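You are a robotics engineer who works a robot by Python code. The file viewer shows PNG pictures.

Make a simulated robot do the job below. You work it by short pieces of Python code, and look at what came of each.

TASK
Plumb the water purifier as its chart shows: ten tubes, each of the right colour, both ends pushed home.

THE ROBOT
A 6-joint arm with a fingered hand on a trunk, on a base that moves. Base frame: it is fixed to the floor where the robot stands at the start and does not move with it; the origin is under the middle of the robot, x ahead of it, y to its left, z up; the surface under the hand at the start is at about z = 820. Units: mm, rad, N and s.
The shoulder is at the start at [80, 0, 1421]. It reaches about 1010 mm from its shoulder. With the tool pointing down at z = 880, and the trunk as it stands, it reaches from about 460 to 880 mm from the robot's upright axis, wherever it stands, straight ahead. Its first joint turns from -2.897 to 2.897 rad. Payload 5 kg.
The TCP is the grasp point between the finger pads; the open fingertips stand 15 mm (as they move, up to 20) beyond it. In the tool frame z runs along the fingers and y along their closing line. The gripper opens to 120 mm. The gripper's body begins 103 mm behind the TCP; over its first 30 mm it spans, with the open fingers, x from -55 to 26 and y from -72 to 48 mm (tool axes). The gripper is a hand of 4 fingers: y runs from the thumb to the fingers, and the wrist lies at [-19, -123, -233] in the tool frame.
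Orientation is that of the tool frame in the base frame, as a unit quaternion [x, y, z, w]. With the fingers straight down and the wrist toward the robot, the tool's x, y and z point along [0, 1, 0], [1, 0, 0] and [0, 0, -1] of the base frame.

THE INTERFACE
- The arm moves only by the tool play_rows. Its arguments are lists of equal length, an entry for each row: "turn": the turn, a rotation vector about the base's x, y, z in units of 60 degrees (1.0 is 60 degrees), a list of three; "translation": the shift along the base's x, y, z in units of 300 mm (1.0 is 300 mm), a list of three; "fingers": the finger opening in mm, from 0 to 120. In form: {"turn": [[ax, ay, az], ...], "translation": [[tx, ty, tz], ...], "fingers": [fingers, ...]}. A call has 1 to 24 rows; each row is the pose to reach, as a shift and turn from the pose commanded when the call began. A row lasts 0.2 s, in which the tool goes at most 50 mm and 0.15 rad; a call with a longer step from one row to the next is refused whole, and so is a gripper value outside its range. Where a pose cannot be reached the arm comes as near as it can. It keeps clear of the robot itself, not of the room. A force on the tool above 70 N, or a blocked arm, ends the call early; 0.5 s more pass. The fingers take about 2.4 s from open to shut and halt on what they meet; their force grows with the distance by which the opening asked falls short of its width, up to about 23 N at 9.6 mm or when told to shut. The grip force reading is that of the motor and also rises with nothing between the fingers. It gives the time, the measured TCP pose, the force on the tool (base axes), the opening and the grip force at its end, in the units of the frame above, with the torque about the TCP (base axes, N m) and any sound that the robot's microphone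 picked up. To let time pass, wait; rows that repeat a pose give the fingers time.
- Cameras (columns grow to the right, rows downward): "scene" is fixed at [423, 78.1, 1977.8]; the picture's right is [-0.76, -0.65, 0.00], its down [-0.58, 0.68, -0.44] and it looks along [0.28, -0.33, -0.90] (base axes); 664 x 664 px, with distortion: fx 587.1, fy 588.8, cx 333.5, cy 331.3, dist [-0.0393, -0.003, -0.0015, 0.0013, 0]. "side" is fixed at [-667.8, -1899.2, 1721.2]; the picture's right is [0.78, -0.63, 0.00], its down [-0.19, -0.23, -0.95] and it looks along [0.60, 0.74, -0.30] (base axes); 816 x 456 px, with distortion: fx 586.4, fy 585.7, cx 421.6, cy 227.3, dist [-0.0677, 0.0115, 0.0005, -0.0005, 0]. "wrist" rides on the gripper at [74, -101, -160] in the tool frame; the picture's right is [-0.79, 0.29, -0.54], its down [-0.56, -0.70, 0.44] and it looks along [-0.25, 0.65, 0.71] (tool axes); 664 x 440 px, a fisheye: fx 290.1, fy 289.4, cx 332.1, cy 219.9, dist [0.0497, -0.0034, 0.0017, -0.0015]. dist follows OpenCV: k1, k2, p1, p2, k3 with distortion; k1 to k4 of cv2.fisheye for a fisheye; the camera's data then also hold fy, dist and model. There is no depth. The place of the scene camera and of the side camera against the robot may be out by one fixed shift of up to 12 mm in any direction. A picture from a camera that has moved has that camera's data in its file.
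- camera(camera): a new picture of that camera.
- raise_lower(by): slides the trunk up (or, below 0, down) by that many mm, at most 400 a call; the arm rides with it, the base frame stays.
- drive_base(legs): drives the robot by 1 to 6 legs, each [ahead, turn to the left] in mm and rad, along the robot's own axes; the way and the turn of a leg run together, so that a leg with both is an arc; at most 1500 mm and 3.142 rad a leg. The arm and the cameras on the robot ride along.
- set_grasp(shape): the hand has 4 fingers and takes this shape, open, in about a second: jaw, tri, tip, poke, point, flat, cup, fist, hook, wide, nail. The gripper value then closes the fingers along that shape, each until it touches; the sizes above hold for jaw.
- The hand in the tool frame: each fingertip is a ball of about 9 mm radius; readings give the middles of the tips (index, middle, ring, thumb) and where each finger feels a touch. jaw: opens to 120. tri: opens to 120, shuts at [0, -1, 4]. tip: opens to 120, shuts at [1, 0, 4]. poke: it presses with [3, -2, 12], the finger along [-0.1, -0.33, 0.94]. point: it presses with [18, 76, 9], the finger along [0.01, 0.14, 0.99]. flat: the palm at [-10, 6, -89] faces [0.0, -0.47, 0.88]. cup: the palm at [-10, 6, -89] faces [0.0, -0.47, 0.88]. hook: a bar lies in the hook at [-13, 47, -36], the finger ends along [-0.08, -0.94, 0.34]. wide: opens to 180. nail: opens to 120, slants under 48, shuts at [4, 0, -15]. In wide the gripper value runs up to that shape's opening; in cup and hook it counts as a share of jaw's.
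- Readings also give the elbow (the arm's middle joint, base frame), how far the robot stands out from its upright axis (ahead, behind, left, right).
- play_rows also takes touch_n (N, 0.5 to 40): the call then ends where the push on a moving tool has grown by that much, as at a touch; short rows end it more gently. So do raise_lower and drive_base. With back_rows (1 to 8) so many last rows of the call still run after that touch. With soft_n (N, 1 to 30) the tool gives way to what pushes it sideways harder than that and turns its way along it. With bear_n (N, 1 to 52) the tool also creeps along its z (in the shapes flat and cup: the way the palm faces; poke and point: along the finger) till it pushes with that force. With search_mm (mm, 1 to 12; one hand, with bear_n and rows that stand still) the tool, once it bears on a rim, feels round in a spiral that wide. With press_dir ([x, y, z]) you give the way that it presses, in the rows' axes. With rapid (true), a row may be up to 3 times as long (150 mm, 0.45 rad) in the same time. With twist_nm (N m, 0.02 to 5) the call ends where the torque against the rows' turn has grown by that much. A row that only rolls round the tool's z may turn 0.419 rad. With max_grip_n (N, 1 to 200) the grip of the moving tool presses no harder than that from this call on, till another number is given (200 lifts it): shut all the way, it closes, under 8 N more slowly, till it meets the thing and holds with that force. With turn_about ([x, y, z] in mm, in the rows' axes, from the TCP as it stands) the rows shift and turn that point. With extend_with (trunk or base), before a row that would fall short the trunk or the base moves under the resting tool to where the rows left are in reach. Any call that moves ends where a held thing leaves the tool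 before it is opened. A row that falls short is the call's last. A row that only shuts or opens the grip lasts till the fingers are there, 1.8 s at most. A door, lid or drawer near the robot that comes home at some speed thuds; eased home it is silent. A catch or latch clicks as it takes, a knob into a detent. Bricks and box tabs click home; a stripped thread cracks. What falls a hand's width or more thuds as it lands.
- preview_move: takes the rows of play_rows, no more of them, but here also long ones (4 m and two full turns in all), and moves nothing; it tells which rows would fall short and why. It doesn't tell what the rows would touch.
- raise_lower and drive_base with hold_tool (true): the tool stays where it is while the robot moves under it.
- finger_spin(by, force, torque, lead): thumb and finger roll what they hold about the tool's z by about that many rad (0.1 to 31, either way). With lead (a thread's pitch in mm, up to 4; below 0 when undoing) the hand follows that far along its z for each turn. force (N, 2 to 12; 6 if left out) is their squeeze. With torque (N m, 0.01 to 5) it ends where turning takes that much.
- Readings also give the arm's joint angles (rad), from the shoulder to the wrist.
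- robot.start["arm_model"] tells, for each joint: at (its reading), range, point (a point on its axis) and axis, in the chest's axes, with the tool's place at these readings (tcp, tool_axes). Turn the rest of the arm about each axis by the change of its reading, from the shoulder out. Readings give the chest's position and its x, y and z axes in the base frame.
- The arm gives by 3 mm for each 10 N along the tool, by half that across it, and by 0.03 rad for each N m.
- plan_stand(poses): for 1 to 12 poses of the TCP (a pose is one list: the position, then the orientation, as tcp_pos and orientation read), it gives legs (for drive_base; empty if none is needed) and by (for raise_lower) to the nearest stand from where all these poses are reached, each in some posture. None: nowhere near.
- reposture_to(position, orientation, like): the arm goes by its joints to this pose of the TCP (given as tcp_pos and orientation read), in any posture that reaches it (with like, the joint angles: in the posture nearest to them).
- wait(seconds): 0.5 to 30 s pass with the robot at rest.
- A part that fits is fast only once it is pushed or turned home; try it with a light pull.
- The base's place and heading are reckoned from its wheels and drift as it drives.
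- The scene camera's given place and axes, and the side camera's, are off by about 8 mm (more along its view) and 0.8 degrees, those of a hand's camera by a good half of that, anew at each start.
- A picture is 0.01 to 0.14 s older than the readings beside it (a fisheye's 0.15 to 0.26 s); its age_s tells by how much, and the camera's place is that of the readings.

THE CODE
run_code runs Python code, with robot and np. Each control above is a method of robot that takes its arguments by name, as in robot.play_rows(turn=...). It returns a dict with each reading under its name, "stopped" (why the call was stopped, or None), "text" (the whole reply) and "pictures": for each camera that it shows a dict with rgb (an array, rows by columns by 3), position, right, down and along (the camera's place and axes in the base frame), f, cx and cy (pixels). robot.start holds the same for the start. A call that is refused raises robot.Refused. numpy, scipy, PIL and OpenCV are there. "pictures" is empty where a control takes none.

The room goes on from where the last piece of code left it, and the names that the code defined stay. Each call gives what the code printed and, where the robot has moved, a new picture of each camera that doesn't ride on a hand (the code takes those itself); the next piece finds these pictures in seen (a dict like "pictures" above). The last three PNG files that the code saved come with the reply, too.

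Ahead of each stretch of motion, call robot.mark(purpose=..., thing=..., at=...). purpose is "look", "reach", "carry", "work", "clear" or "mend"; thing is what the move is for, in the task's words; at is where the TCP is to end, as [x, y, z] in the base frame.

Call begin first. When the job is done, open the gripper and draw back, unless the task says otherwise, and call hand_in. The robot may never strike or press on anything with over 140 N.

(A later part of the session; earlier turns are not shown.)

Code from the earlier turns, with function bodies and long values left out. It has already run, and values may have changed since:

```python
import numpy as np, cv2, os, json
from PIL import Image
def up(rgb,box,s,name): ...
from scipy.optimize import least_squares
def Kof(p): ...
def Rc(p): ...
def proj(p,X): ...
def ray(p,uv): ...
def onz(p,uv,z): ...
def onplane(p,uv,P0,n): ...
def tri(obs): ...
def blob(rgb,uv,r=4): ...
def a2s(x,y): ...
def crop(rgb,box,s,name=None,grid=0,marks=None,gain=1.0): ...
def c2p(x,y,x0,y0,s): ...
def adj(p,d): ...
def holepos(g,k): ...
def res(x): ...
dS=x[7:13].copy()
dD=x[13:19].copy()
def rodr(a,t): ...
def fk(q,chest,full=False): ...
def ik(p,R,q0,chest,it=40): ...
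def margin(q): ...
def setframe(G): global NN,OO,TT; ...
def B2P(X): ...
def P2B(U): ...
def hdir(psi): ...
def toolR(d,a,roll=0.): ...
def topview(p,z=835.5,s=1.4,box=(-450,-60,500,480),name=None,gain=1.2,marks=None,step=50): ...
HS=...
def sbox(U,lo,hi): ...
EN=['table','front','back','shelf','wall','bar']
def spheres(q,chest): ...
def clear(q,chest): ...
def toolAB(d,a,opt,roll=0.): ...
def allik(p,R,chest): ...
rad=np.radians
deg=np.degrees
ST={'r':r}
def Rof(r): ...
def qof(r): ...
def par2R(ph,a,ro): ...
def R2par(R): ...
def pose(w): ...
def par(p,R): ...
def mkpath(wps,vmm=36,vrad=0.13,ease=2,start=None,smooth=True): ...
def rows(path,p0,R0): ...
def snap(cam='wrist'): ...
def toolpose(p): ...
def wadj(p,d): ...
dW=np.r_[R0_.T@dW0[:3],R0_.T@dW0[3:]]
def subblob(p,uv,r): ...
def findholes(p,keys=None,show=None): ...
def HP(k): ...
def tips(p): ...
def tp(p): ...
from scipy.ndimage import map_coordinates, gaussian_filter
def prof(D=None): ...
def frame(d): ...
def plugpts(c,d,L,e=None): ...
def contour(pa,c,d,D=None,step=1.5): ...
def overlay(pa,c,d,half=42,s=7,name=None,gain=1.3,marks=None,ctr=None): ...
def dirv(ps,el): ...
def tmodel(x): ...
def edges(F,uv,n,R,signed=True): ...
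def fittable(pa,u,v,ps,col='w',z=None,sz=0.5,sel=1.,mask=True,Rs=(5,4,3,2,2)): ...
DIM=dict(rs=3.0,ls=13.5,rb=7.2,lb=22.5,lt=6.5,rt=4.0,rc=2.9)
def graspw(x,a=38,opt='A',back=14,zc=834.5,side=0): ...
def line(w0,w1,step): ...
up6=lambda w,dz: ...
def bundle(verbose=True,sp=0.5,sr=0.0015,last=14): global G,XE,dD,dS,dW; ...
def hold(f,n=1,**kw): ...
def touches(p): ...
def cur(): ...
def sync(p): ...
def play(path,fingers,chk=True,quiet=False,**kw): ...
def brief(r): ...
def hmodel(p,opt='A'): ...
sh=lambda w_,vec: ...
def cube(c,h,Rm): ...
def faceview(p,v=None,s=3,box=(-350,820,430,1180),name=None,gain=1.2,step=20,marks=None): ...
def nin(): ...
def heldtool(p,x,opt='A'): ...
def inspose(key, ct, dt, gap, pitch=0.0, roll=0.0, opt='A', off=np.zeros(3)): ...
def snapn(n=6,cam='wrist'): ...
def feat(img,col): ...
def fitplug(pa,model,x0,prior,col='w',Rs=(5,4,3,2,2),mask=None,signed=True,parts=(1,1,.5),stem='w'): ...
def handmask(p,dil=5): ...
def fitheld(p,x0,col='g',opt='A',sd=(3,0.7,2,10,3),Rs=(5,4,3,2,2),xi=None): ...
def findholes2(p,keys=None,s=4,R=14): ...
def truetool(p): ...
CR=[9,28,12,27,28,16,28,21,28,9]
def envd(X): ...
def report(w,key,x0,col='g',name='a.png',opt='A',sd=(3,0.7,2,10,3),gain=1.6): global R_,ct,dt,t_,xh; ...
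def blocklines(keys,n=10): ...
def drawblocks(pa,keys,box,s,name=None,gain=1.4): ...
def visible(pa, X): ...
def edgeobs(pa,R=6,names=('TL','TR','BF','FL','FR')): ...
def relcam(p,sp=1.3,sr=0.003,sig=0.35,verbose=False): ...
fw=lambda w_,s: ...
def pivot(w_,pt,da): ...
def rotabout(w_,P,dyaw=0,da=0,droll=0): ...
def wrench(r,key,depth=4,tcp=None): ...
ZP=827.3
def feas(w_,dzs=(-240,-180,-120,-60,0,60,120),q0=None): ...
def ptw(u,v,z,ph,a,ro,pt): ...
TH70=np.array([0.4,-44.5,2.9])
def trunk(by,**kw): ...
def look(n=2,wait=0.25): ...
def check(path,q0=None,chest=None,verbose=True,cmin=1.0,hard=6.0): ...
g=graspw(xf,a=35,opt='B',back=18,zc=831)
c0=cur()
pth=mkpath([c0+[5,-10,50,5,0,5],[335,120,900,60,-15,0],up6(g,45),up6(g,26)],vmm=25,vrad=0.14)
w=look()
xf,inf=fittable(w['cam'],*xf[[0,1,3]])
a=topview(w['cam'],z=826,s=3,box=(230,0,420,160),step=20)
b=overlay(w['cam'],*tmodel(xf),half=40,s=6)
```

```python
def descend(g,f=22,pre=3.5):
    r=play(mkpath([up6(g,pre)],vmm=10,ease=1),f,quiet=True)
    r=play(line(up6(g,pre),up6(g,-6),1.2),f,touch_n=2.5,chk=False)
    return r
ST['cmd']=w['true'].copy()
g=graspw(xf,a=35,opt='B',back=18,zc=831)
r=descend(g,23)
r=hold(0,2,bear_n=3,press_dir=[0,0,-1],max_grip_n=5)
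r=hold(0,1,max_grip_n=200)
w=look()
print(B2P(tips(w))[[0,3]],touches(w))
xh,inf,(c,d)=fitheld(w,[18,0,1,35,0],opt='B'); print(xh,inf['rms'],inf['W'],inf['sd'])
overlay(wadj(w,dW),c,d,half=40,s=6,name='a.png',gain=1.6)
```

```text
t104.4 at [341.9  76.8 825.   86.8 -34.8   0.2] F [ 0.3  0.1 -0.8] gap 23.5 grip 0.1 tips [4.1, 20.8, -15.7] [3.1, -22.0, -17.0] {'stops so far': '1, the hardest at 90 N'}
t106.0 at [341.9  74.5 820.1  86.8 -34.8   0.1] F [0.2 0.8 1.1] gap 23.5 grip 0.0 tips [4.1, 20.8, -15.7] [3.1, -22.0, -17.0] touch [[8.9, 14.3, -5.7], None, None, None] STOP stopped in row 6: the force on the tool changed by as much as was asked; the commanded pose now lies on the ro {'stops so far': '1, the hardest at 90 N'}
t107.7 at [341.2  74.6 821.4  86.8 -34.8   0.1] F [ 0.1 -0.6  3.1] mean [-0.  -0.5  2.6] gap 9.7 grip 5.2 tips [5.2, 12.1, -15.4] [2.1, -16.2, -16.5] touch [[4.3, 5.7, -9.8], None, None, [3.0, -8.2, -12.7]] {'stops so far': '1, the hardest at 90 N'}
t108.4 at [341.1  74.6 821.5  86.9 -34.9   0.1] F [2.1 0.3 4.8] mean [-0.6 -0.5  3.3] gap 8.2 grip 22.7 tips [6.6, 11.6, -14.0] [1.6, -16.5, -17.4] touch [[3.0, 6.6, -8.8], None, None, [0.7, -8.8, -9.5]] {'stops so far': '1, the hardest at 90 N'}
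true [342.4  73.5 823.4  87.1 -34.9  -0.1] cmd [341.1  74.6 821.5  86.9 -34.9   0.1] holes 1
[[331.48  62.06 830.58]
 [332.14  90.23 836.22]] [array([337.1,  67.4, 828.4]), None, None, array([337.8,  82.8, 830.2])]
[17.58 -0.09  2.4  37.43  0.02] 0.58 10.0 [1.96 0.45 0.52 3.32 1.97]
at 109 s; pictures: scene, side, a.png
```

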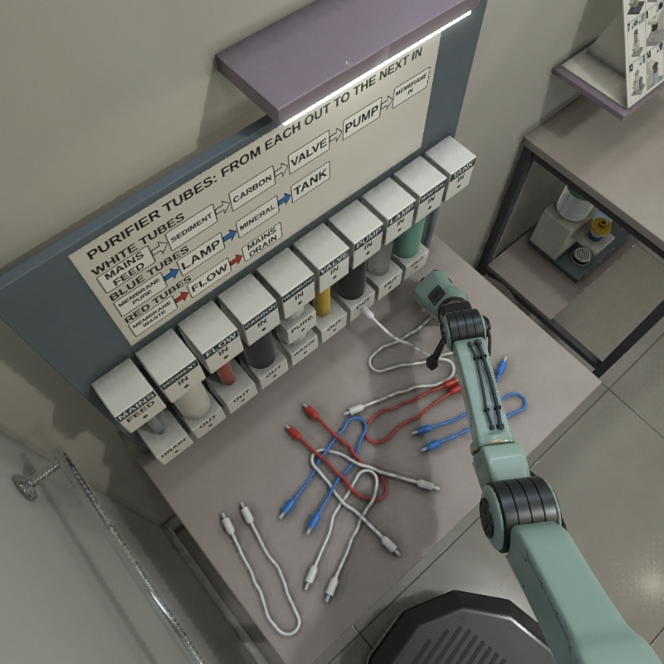

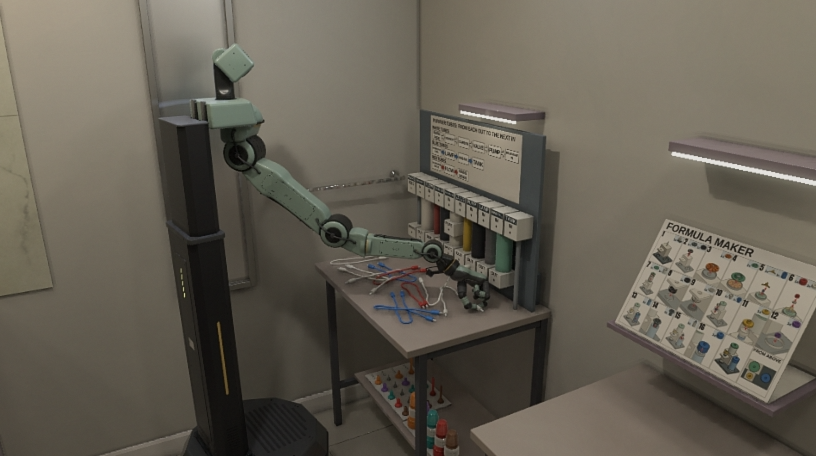

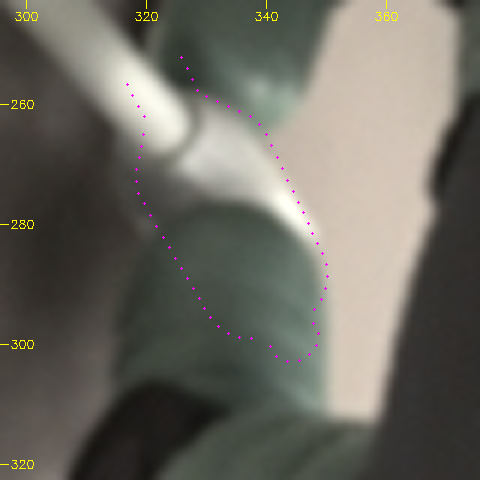

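```python
ST['cmd']=w['true']+[0,0,-1.5,0,0,0]; c0=cur()
dn=graspw([22,58,ZP,18],a=30,opt='B',back=18,zc=834.5)
robot.mark(purpose="carry",thing="white tube's first end, set down for a grip with the stem in view",at=P2B(dn[:3]).tolist())
pth=mkpath([up6(c0,40),[310,105,935,115,-33,0],[170,115,950,160,-30,0],[50,80,920,195,-30,0],up6(dn,25),up6(dn,4)],vmm=26,vrad=0.12)
r=play(pth,0)
w=look()
xh,inf,(c,d)=fitheld(w,[18,0,4,25,0],opt='B',sd=(3,.7,2,15,3)); print(xh,inf['rms'],inf['W'],inf['sd'])
overlay(wadj(w,dW),c,d,half=40,s=6,name='a.png',gain=1.6)
```

```text
rows 23 ik True margin (0.2, 4, 17) hard (31.6, 9, 'front', 0) fingers (9.6, 16, 'table', 22) dq 0.16 q_end [ 0.65  0.94  0.4   0.78 -1.57 -2.65]
t113.9 at [ 22.1  65.7 823.4 198.  -30.    0.4] F [-0.2 -0.6  1.3] gap 6.2 grip 15.0 tips [5.0, 12.5, -13.6] [2.5, -15.1, -16.8] touch [[1.8, 6.4, -7.7], None, None, [-0.9, -9.1, -9.7]] {'stops so far': '1, the hardest at 90 N'}
true [ 20.5  65.4 823.  198.  -30.    0.4] cmd [ 23.   64.9 826.9 198.  -30.    0. ] holes 2
[18.35 -0.12  4.82 28.12 -0.55] 0.6 16.0 [1.47 0.43 0.69 2.11 1.62]
at 114 s; pictures: scene, side, a.png
```

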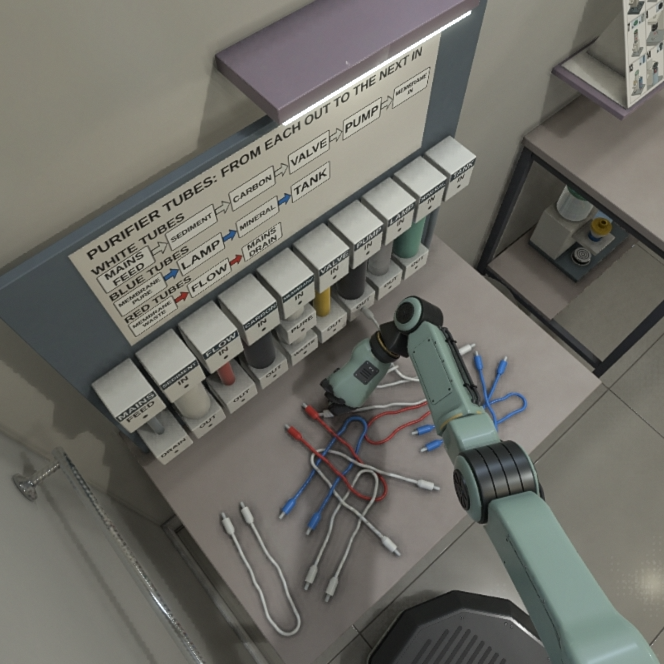

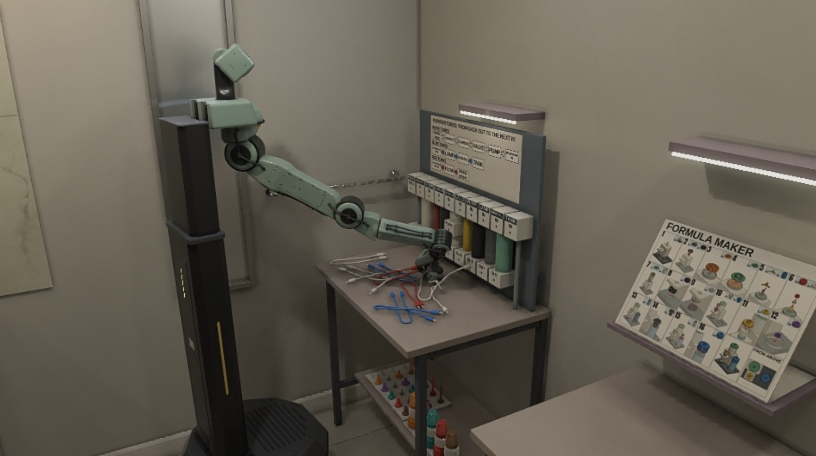

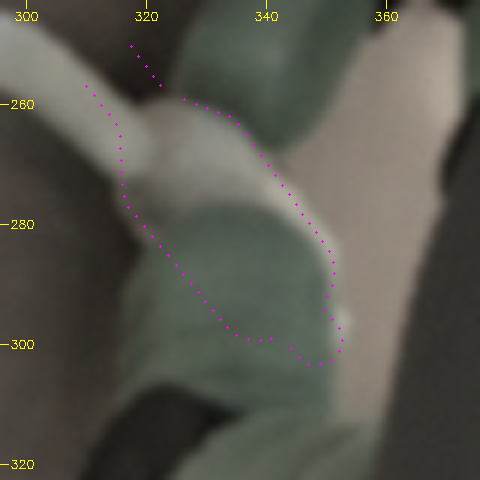

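```python
robot.mark(purpose="reach",thing="white tube for VALVE OUT, first end",at=P2B([25,75,817]).tolist())
c0=cur()
pth=np.r_[[up6(c0,-1),up6(c0,-1),up6(c0,3)],mkpath([up6(c0,30),[35,95,885,150,-10,0],[45,95,885,80,20,0]],start=up6(c0,3),vmm=22,vrad=0.14,ease=1)]
r=play(pth,[14,24]+[24]*(len(pth)-2))
w=look()
topview(w['cam'],z=826,s=3.5,box=(-100,-10,200,200),step=20,name='a.png')
```

```text
rows 21 ik True margin (0.33, 4, 5) hard (40.3, 11, 'front', 12) fingers (8.7, 16, 'table', 1) dq 0.23 q_end [ 0.66  0.47  1.45  0.48 -1.38 -0.17]
t119.2 at [ 45.1  97.7 882.8  80.   20.    0.2] F [ 0.4 -0.2 -1.1] gap 24.5 grip 0.1 tips [4.1, 22.5, -14.8] [3.4, -21.7, -16.5] touch [None, [-18.4, -3.4, -37.0], None, None] {'stops so far': '1, the hardest at 90 N'}
true [ 43.9  96.5 882.5  80.4  20.    0.2] cmd [ 45.  95. 885.  80.  20.   0.] holes 5
at 119 s; pictures: scene, side, a.png
```

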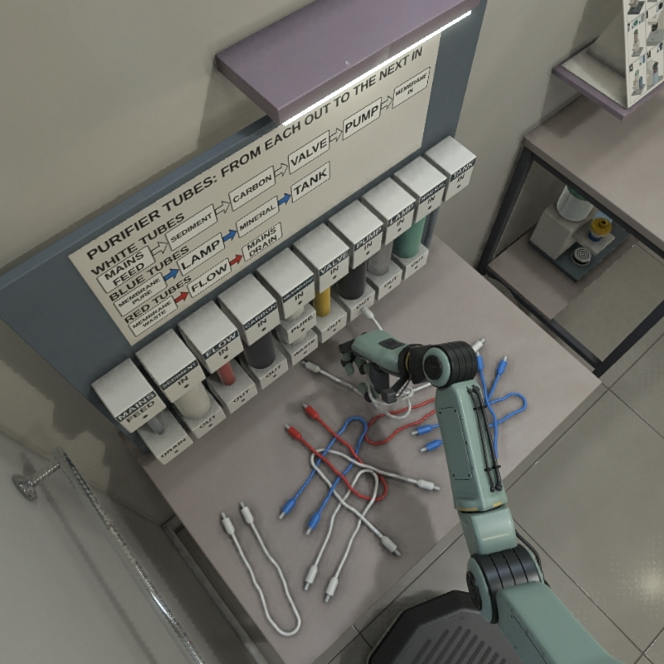

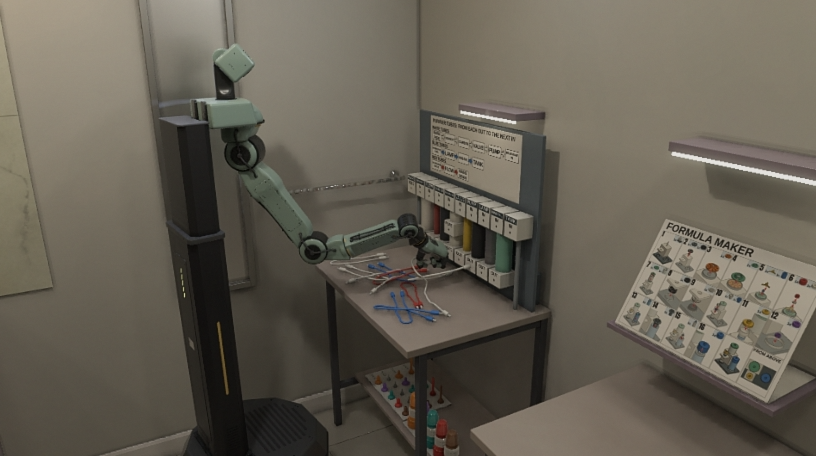

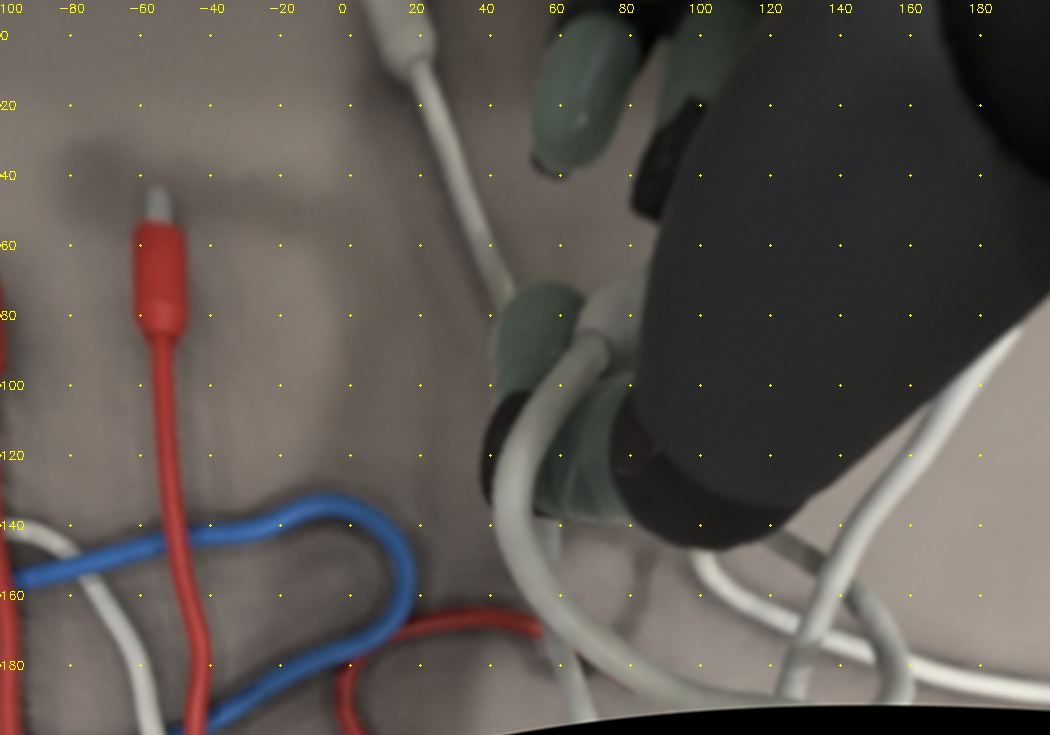

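```python
crop(w['rgb'],(0,0,664,440),2,'a.png',gain=1.3)
S=snapn(3,'scene'); D=snapn(3,'side')
a=crop(S['rgb'],(290,290,510,450),4,gain=1.3); b=crop(D['rgb'],(385,235,490,328),7,gain=1.7)
Image.fromarray(np.hstack([a[:640],b[:640]])).save('b.png')
```

```text
at 119 s; pictures: a.png, b.png
```

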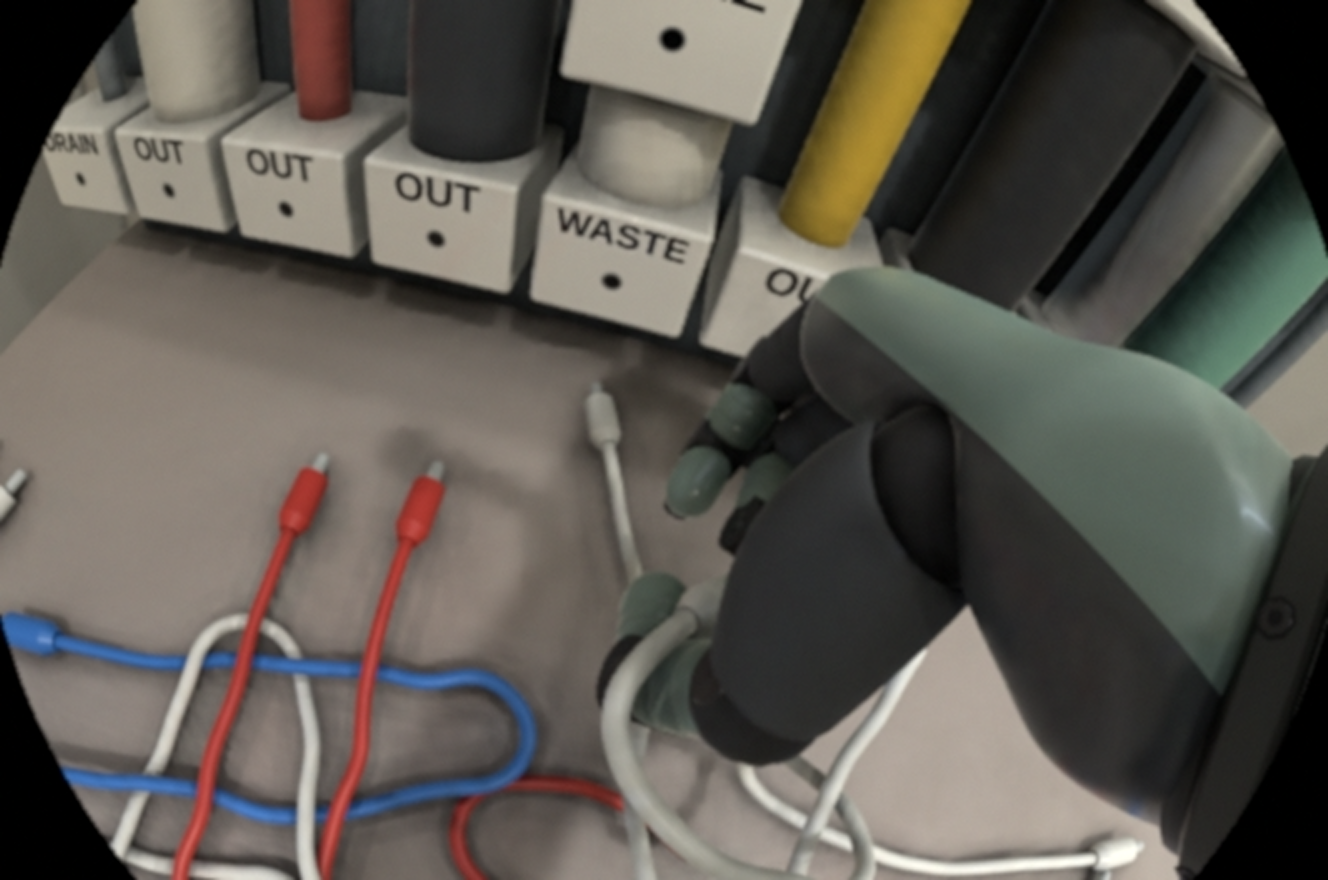

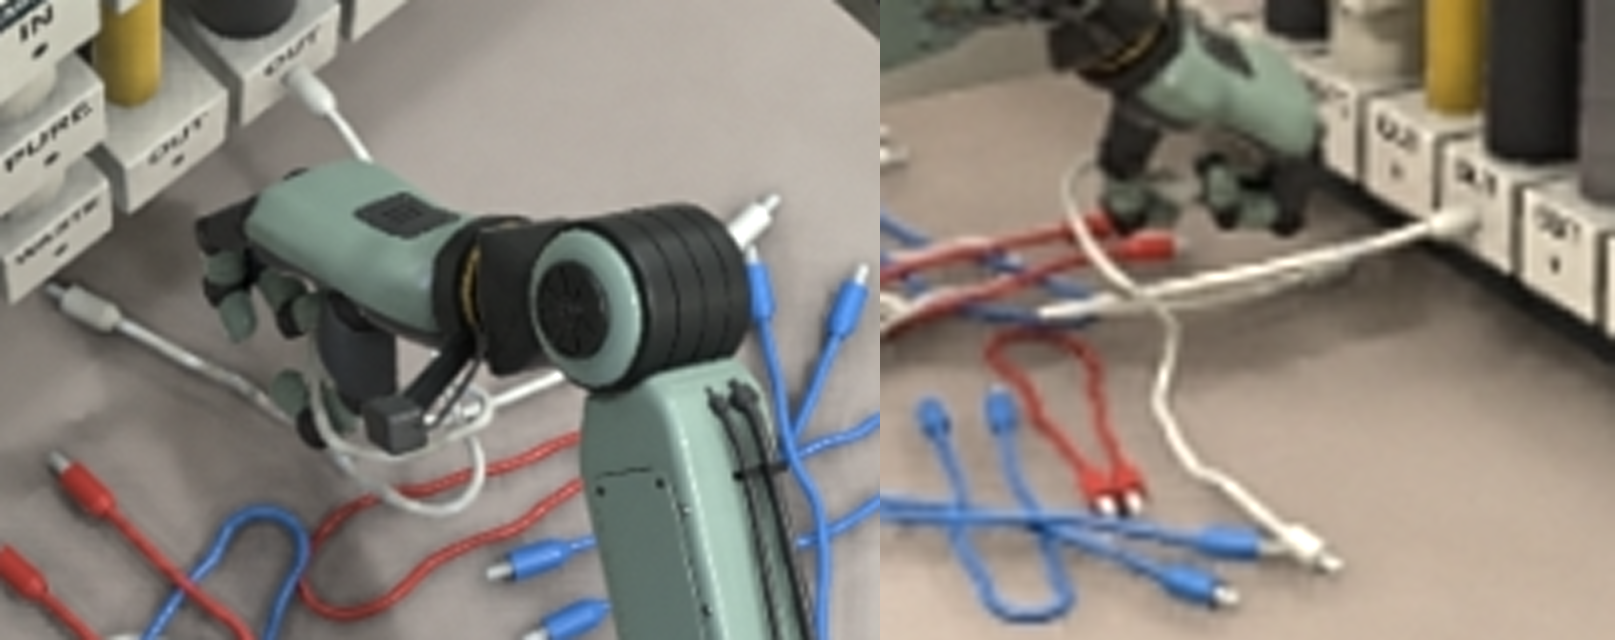

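```python
robot.mark(purpose="mend",thing="white tube's plug caught on the thumb",at=P2B([310,105,900]).tolist())
c0=cur()
pth=mkpath([[60,105,950,85,10,0],[220,115,965,90,0,0],[310,105,930,90,-10,0],[320,100,885,90,-15,0]],vmm=28)
r=play(pth,np.r_[np.full(len(pth)-4,24),[90]*4])
r=play(mkpath([[330,105,935,90,-20,0]],vmm=10),90,quiet=True)
w=look()
crop(w['rgb'],(0,0,664,440),1.5,'a.png',gain=1.3)
S=snapn(3,'scene'); topview(adj(S,dS),z=826,s=2,box=(-100,-50,460,360),name='b.png')
```

```text
rows 15 ik True margin (0.45, 4, 4) hard (65.5, 10, 'front', 14) fingers (35.1, 15, 'front', 0) dq 0.10 q_end [ 0.87  0.76  0.98  0.27 -1.1  -0.84]
t122.9 at [318.2 102.4 882.5  90.  -15.    0.4] F [-0.3  0.7  0.5] gap 86.1 grip 0.0 tips [-0.1, 52.8, 5.3] [1.7, -52.2, 3.2] {'stops so far': '1, the hardest at 90 N'}
t125.0 at [329.7 107.9 931.8  90.1 -20.    0.1] F [-1.   0.1  0. ] gap 88.0 grip 0.1 tips [0.4, 54.0, 5.4] [-0.2, -54.5, 2.5] {'stops so far': '1, the hardest at 90 N'}
true [329.  106.1 931.2  90.2 -20.    0.1] cmd [330. 105. 935.  90. -20.   0.] holes 4
at 125 s; pictures: scene, side, a.png, b.png
```

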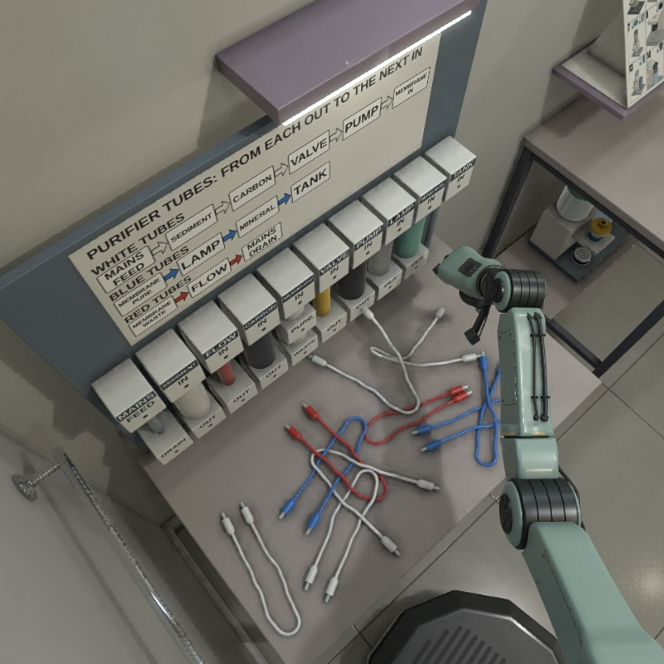

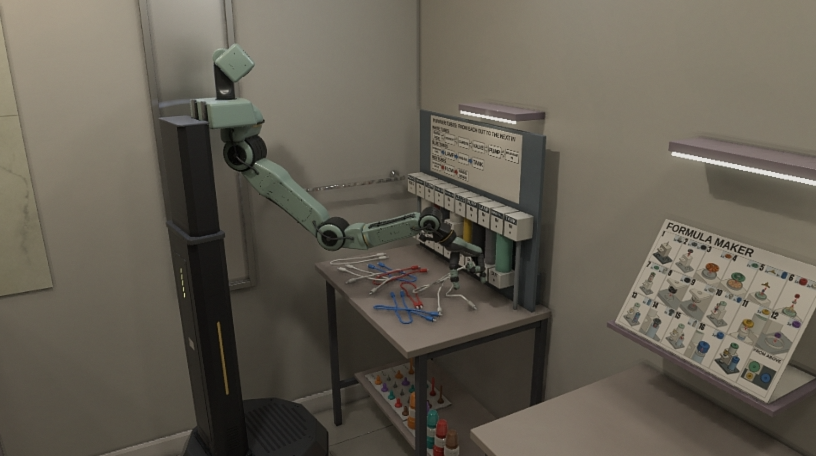

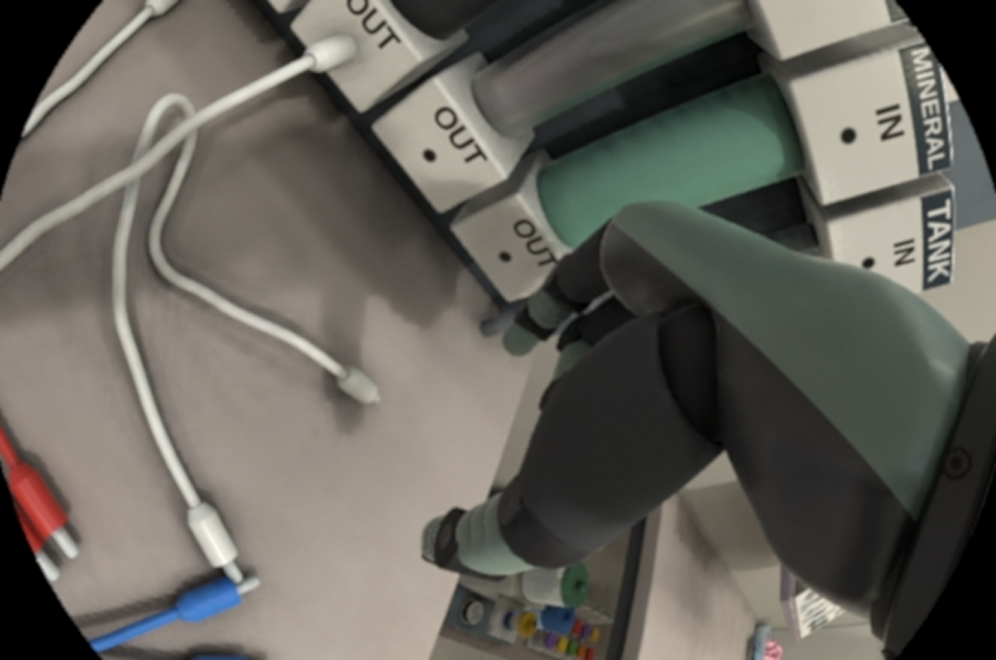

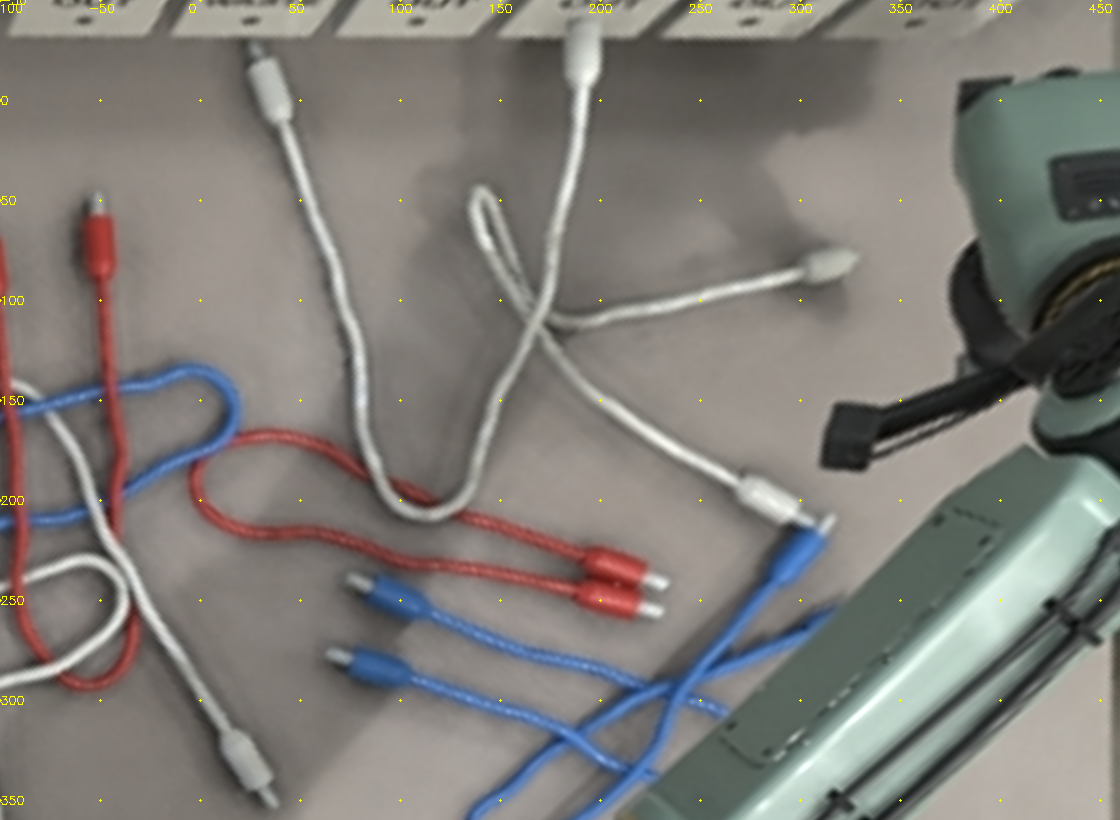

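```python
def fitmulti(views,x0,sd=(8,8,8,20,20),col='w',Rs=(4,3,2,2),model=None):
    model=model or tmodel; x=np.array(x0,float); x0=x.copy()
    pre=[]
    for pa,m,wv in views:
        img=gaussian_filter(pa['rgb'].astype(float),(0.5,0.5,0)); pre.append((feat(img,'w'),feat(img,col)))
    for R in Rs:
        obs=[]
        for (pa,m,wv),(Fw,Fc) in zip(views,pre):
            c,d=model(x); L,n,part=contour(pa,c,d,step=1.5 if pa['model']=='fisheye' else 0.8); uv=proj(pa,plugpts(c,d,L))
            if m is not None:
                k=map_coordinates(m.astype(float),[uv[:,1],uv[:,0]],order=0,mode='nearest')<0.5; L,n,part,uv=L[k],n[k],part[k],uv[k]
            if len(uv)==0: continue
            R_=R if pa['model']=='fisheye' else max(1.5,R*0.6)
            off,g=edges(Fw,uv,n,R_)
            if col!='w':
                o2,g2=edges(Fc,uv,n,R_); off=np.where(part>0,o2,off); g=np.where(part>0,g2,g)
            obs.append([pa,L,n,uv+off[:,None]*n,wv*np.clip((g-5)/20,0,1)*np.array([1,1,.4])[part],np.ones(len(uv))])
        for it in range(3):
            E=lambda x:[((proj(o[0],plugpts(*model(x),o[1]))-o[3])*o[2]).sum(1) for o in obs]
            s=least_squares(lambda x:np.concatenate([o[4]*o[5]*e for o,e in zip(obs,E(x))]+[1.5*(x-x0)/np.array(sd)]),x); x=s.x
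            for o,e in zip(obs,E(x)): o[5]=1/np.sqrt(1+(e/(0.7 if R<=3 else 1.5))**2)
    return x,[round(float(np.sqrt((o[4]*np.minimum(e*e,4)).sum()/(o[4].sum()+1e-9))),2) for o,e in zip(obs,E(x))],np.sqrt(np.diag(np.linalg.inv(s.jac.T@s.jac)))
Sa=adj(S,dS); pw_=w['cam']
stip=proj(Sa,P2B([329,79,826]))[0]; srear=proj(Sa,P2B([302,86,826]))[0]
Xt,e1=tri([(pw_,np.array([378,399])/1.5),(Sa,stip)]); Xr,e2=tri([(pw_,np.array([342,374])/1.5),(Sa,srear)]); print(B2P(Xt),e1,B2P(Xr),e2,np.linalg.norm(Xt-Xr))
d=(Xt-Xr)/np.linalg.norm(Xt-Xr); c=B2P(Xr+29*d); x0=[*c,deg(np.arctan2(-d@TT,d@NN)),deg(np.arcsin(d[2]))]; print(x0)
xf,rm,sd_=fitmulti([(pw_,handmask(w),1),(Sa,None,1)],x0); print(xf,rm,sd_)
D=snapn(3,'side')
Image.fromarray(np.hstack([overlay(pw_,*tmodel(xf),half=30,s=7),overlay(Sa,*tmodel(xf),half=15,s=14),overlay(adj(D,dD),*tmodel(xf),half=15,s=14,gain=1.7)])).save('a.png')
```

```text
[327.01  79.99 829.45] [array([0.2, 0.1]), array([-0. ,  0.1])] [292.    91.44 844.84] [array([0.6, 0.1]), array([-0.1,  0.2])] 39.914842677561026
[np.float64(317.4336638239397), np.float64(83.12244373934192), np.float64(833.6587530338717), np.float64(-71.8913254573399), np.float64(-22.673875076955227)]
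[315.7   82.48 831.39 -69.04 -28.24] [0.27, 0.5] [1.18 1.01 2.06 1.71 2.06]
at 125 s; pictures: a.png
```

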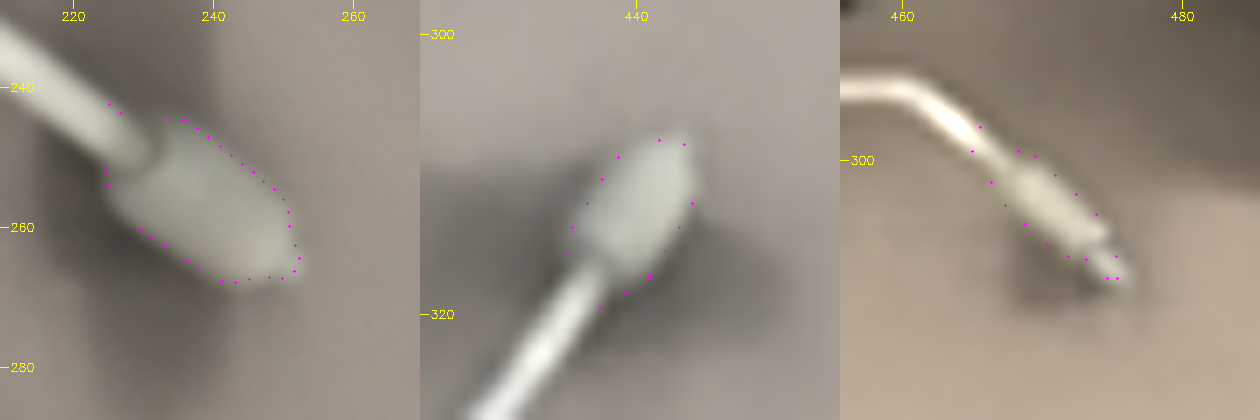

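```python
PIN=np.array([3.85,-1.3,-15.8])
def grasp3(x,a=27,opt='A',back=18,h=0.,roll=0.,skew=None,zc=None):
    c,d=tmodel(x); sk=(-4. if opt=='A' else 2.5) if skew is None else skew
    R=toolAB(d,rad(a),opt,rad(roll)); sg=1 if opt=='A' else -1
    dn=R@np.array([-sg*np.sin(rad(a)),0,np.cos(rad(a))])
    R=rodr(dn,-sg*rad(sk))@R          # plug then lies at yaw 'sk' toward +y in the tool
    P=c-back*d-h*dn
    if zc is not None: P[2]=zc
    return par(P-R@PIN,R)
ST['cmd']=w['true'].copy()
g=grasp3(xf,a=28,opt='B'); R=par2R(*g[3:]); print(g,R.T@tmodel(xf)[1])
robot.mark(purpose="reach",thing="white tube for VALVE OUT, first end",at=P2B(g[:3]).tolist())
pth=mkpath([up6(g,55),up6(g,24)],vmm=12,vrad=0.07)
r=play(pth,26)
w=look(); S=snapn(2,'scene')
xf2,rm,sd_=fitmulti([(w['cam'],handmask(w),1),(pw_,None,1),(Sa,None,1),(adj(D,dD),None,1)],xf); print(xf2,rm,sd_)
overlay(w['cam'],*tmodel(xf2),half=40,s=6,name='a.png')
```

```text
[304.16  86.01 824.07 108.75   0.22   1.18] [-0.88  0.04  0.47]
rows 11 ik False margin (0.16, 2, 10) hard (52.1, 11, 'front', 6) fingers (30.0, 15, 'front', 6) dq 0.30 q_end [ 0.93  1.12  0.19  0.6  -1.07 -1.31]
Traceback (most recent call last):
  File "code69", line 15, in <module>
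    r=play(pth,26)
  File "code27", line 10, in play
    if not ok: raise RuntimeError('path check failed')
               ^^^^^^^^^^^^^^^^^^^^^^^^^^^^^^^^^^^^^^^
RuntimeError: path check failed
at 125 s; pictures: none, as the robot has not moved
```

```python
dtB=np.array([-0.88,0.04,0.47]); ctB=PIN+18*dtB
print(feas(g,(-160,-110,-90))); print(feas(inspose('VALVE_B',ctB,dtB,-14,opt='B'),(-160,-110,-90)))
r=trunk(-50)
pth=mkpath([up6(g,40),up6(g,24)],vmm=10,vrad=0.06)
r=play(pth,26)
w=look(); S=snapn(2,'scene')
xf2,rm,sd_=fitmulti([(w['cam'],handmask(w),1),(pw_,None,1),(Sa,None,1),(adj(D,dD),None,1)],xf); print(xf2,rm,sd_)
overlay(w['cam'],*tmodel(xf2),half=40,s=6,name='a.png')
```

```text
-160:-- -110:-- -90:--
 -160:m0.36j4c2q7=-2.1 -110:m0.46j4c2q7=-2.2 -90:m0.50j2c2q7=-2.2
t126.2 at [329.4 106.5 884.   90.2 -20.2   0.1] F [ 0.1 -0.  -0.2] gap 88.0 grip 0.1 tips [0.4, 54.0, 5.4] [-0.2, -54.5, 2.5] {'stops so far': '1, the hardest at 90 N'}
rows 11 ik False margin (-0.22, 2, 9) hard (46.0, 11, 'front', 7) fingers (29.7, 15, 'front', 7) dq 0.75 q_end [ 0.93  1.35 -0.18  0.65 -0.96 -1.41]
Traceback (most recent call last):
  File "code70", line 6, in <module>
    r=play(pth,26)
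  File "code27", line 10, in play
    if not ok: raise RuntimeError('path check failed')
               ^^^^^^^^^^^^^^^^^^^^^^^^^^^^^^^^^^^^^^^
RuntimeError: path check failed
at 126 s; pictures: scene, side
```

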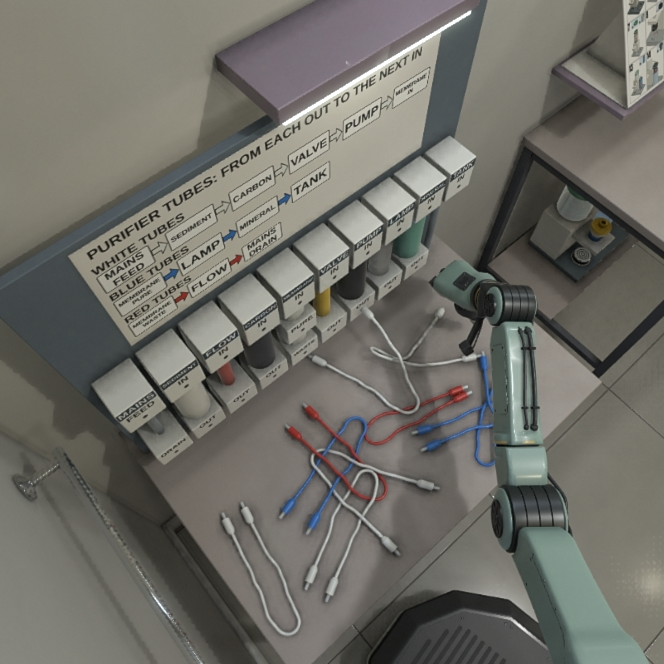

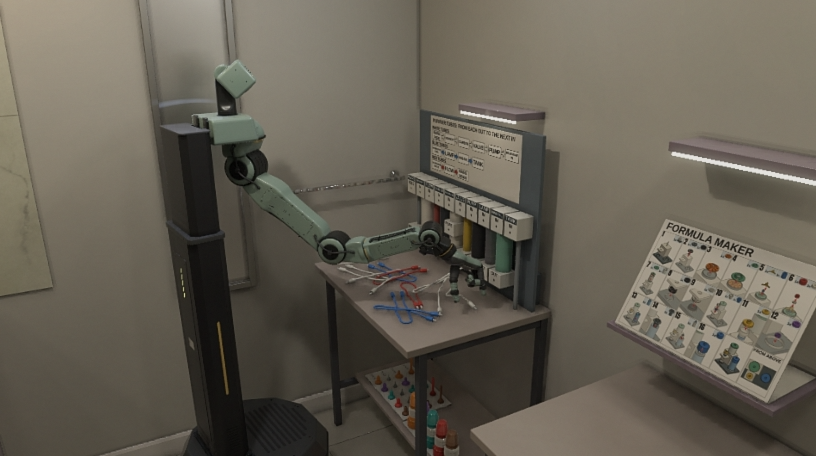

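```python
for a_,ro in ((28,-15),(28,15),(30,15),(30,20)):
    g=grasp3(xf,a=a_,opt='B',roll=ro); p_,R=pose(g); print(a_,ro,g,feas(g,(-200,-160,-130,-110)),'thumb IP z',(p_+R@np.array([0,-45,-18]))[2].round(1),'idx DIP z',(p_+R@np.array([3,43,-17]))[2].round(1))
```

```text
28 -15 [305.38  88.94 824.25 115.93   0.54  14.38]  -200:-- -160:-- -130:-- -110:-- thumb IP z 852.9 idx DIP z 830.1
28 15 [303.33  82.99 824.63 101.5    1.57 -11.96]  -200:m0.71j4c32q7=-1.1 -160:m0.61j2c32q7=-1.2 -130:m0.46j2c32q7=-1.2 -110:m0.25j2c32q7=-1.4 thumb IP z 832.9 idx DIP z 850.2
30 15 [303.87  82.91 824.75 101.5   -0.43 -11.96]  -200:m0.72j4c33q7=-1.1 -160:m0.69j2c33q7=-1.1 -130:m0.57j2c33q7=-1.2 -110:m0.45j2c33q7=-1.3 thumb IP z 833.0 idx DIP z 850.3
30 20 [303.7   81.95 825.08  98.92   0.41 -16.28]  -200:m0.76j4c35q7=-1.0 -160:m0.75j2c35q7=-1.1 -130:m0.64j2c35q7=-1.2 -110:m0.54j2c35q7=-1.3 thumb IP z 829.7 idx DIP z 853.5
at 126 s; pictures: none, as the robot has not moved
```

```python
g=grasp3(xf,a=29.5,opt='B',roll=13.5)
pth=mkpath([up6(g,42),up6(g,24)],vmm=8,vrad=0.05)
r=play(pth,25)
w=look(); S=snapn(2,'scene')
xf2,rm,sd_=fitmulti([(w['cam'],handmask(w),1),(pw_,None,1),(Sa,None,1),(adj(D,dD),None,1)],xf); print(xf2,rm,sd_)
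overlay(w['cam'],*tmodel(xf2),half=40,s=6,name='a.png')
```

```text
rows 12 ik True margin (0.51, 2, 11) hard (56.3, 11, 'front', 11) fingers (27.1, 14, 'table', 11) dq 0.11 q_end [ 0.97  0.97  0.55  0.77 -1.14 -1.23]
t129.0 at [304.4  84.9 849.1 102.4  -0.2 -10.5] F [ 0.2  0.2 -0.4] gap 24.9 grip 0.0 tips [4.0, 22.1, -15.2] [2.9, -23.2, -17.3] {'stops so far': '1, the hardest at 90 N'}
true [303.5  82.6 848.4 102.6   0.  -10.6] cmd [303.8  83.2 848.6 102.2  -0.1 -10.7] holes 1
[315.45  82.6  831.72 -68.72 -28.4 ] [0.59, 0.28, 0.52, 0.55] [0.73 0.6  1.17 1.65 1.69]
at 129 s; pictures: scene, side, a.png
```

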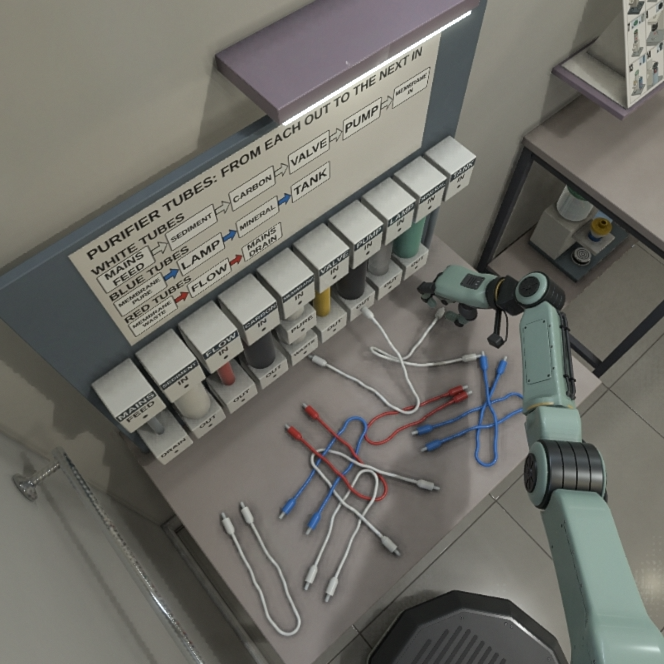

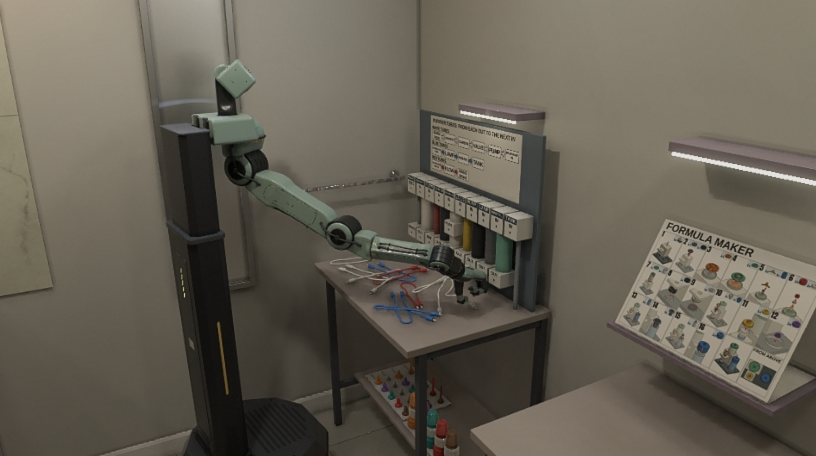

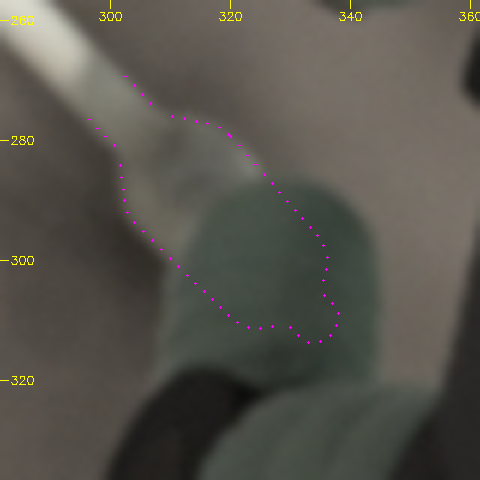

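```python
ST['cmd']=w['true'].copy(); xf2[2]=830.8
g=grasp3(xf2,a=29.5,opt='B',roll=13.0)
r=play(mkpath([up6(g,4)],vmm=9,ease=1),24,quiet=True)
r=play(line(up6(g,4),g,1.35),24,touch_n=2.5,chk=False)
r=hold(0,1,max_grip_n=6)
r=hold(0,1,max_grip_n=200)
w=look()
xh,inf,(c,d)=fitheld(w,[18,0,0,29.5,2],opt='B'); print(xh,inf['rms'],inf['W'],inf['sd'])
overlay(wadj(w,dW),c,d,half=40,s=6,name='a.png',gain=1.6)
```

```text
t130.2 at [304.3  85.3 827.2 102.4  -0.4  -9.9] F [-0.4 -1.6  0.5] gap 24.9 grip 0.0 tips [4.0, 22.1, -15.2] [2.9, -23.2, -17.3] {'stops so far': '1, the hardest at 90 N'}
t131.0 at [305.5  84.7 824.4 102.4  -0.5 -10.1] F [-1.   0.3  0. ] gap 24.9 grip 0.1 tips [4.0, 22.1, -15.2] [2.9, -23.2, -17.3] {'stops so far': '1, the hardest at 90 N'}
t132.5 at [305.7  84.5 824.1 102.4  -0.5 -10.1] F [-0.3 -0.1  0.2] mean [-0.1 -0.2  0. ] gap 10.5 grip 5.7 tips [5.1, 12.1, -15.0] [3.4, -16.9, -17.2] touch [[4.2, 5.5, -12.9], None, None, [4.5, -8.7, -15.3]] {'stops so far': '1, the hardest at 90 N'}
t133.2 at [305.7  84.6 824.  102.4  -0.5 -10.1] F [-0.   0.5  0.1] mean [ 0.1 -0.1  0.2] gap 7.3 grip 22.4 tips [5.0, 11.7, -13.9] [3.2, -16.5, -16.6] touch [[1.6, 4.3, -10.0], None, None, [0.3, -8.6, -11.5]] {'stops so far': '1, the hardest at 90 N'}
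true [303.5  80.8 823.7 102.6  -0.3 -10.3] cmd [303.6  83.5 824.  102.8  -0.1 -10.2] holes 1
[18.61 -0.07  0.08 26.95  1.68] 0.78 14.0 [1.24 0.43 0.74 2.46 1.56]
at 133 s; pictures: scene, side, a.png
```

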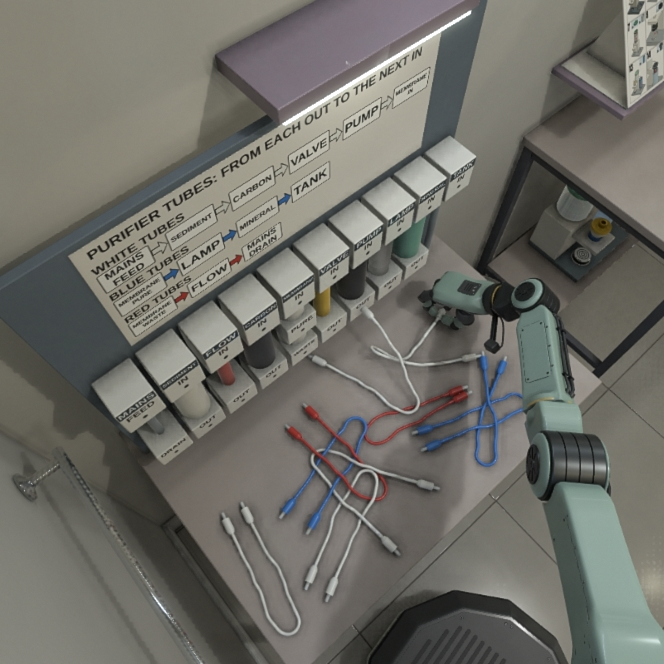

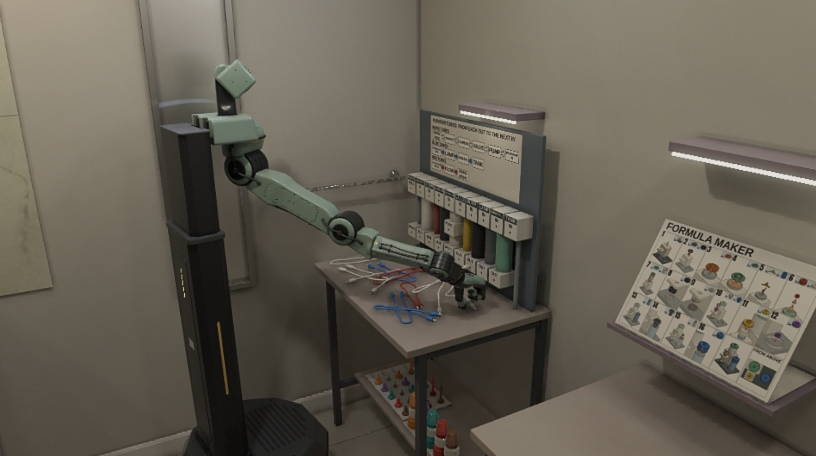

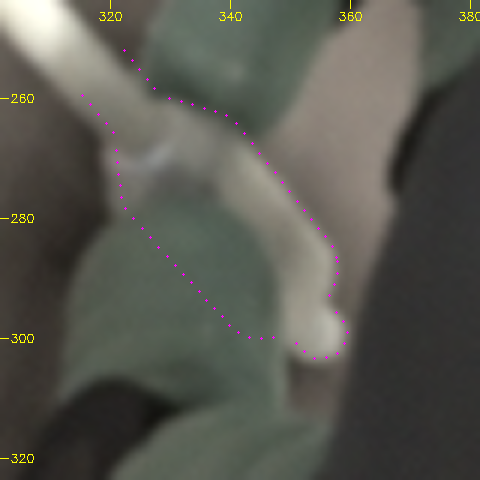

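```python
import inspect
S=adj(snapn(8,'scene'),dS); D=adj(snapn(8,'side'),dD)
topview(S,z=830,s=1.3,box=(-420,-80,500,470),name='a.png')
crop(S['rgb'],(0,0,664,664),1.6,'b.png')
w=snapn(2); crop(w['rgb'],(0,0,664,440),1.6,'c.png')
print(HS.round(0)); print(DIM,EN,CR)
```

```text
[[  75. -107. -168.   14.]
 [  45.  -90. -175.   10.]
 [ -19. -123. -233.   58.]
 [ -19.  -95. -195.   42.]
 [ -19.  -68. -160.   40.]
 [   0.  -40. -130.   28.]
 [ -35.  -40. -130.   26.]
 [   3.  -10. -110.   25.]
 [ -35.  -10. -110.   25.]
 [   5.   25.  -92.   22.]
 [ -15.   25.  -92.   22.]
 [ -38.   22.  -92.   22.]
 [   3.  -52.  -95.   22.]
 [   2.  -48.  -60.   16.]
 [   0.  -42.  -18.   12.]
 [   5.   58.  -44.   13.]
 [   3.   40.  -17.   11.]
 [ -14.   38.  -42.   11.]
 [ -13.   12.  -38.   10.]
 [ -12.   -4.  -50.    9.]
 [ -36.   36.  -44.   11.]
 [ -35.    8.  -45.   10.]
 [ -34.   -8.  -62.    9.]]
{'rs': 2.85, 'ls': 13.8, 'rb': 7.1, 'lb': 22.5, 'lt': 6.5, 'rt': 4.0, 'rc': 2.9} ['table', 'front', 'back', 'shelf', 'wall', 'bar'] [9, 28, 12, 27, 28, 16, 28, 21, 28, 9]
at 133 s; pictures: a.png, b.png, c.png
```

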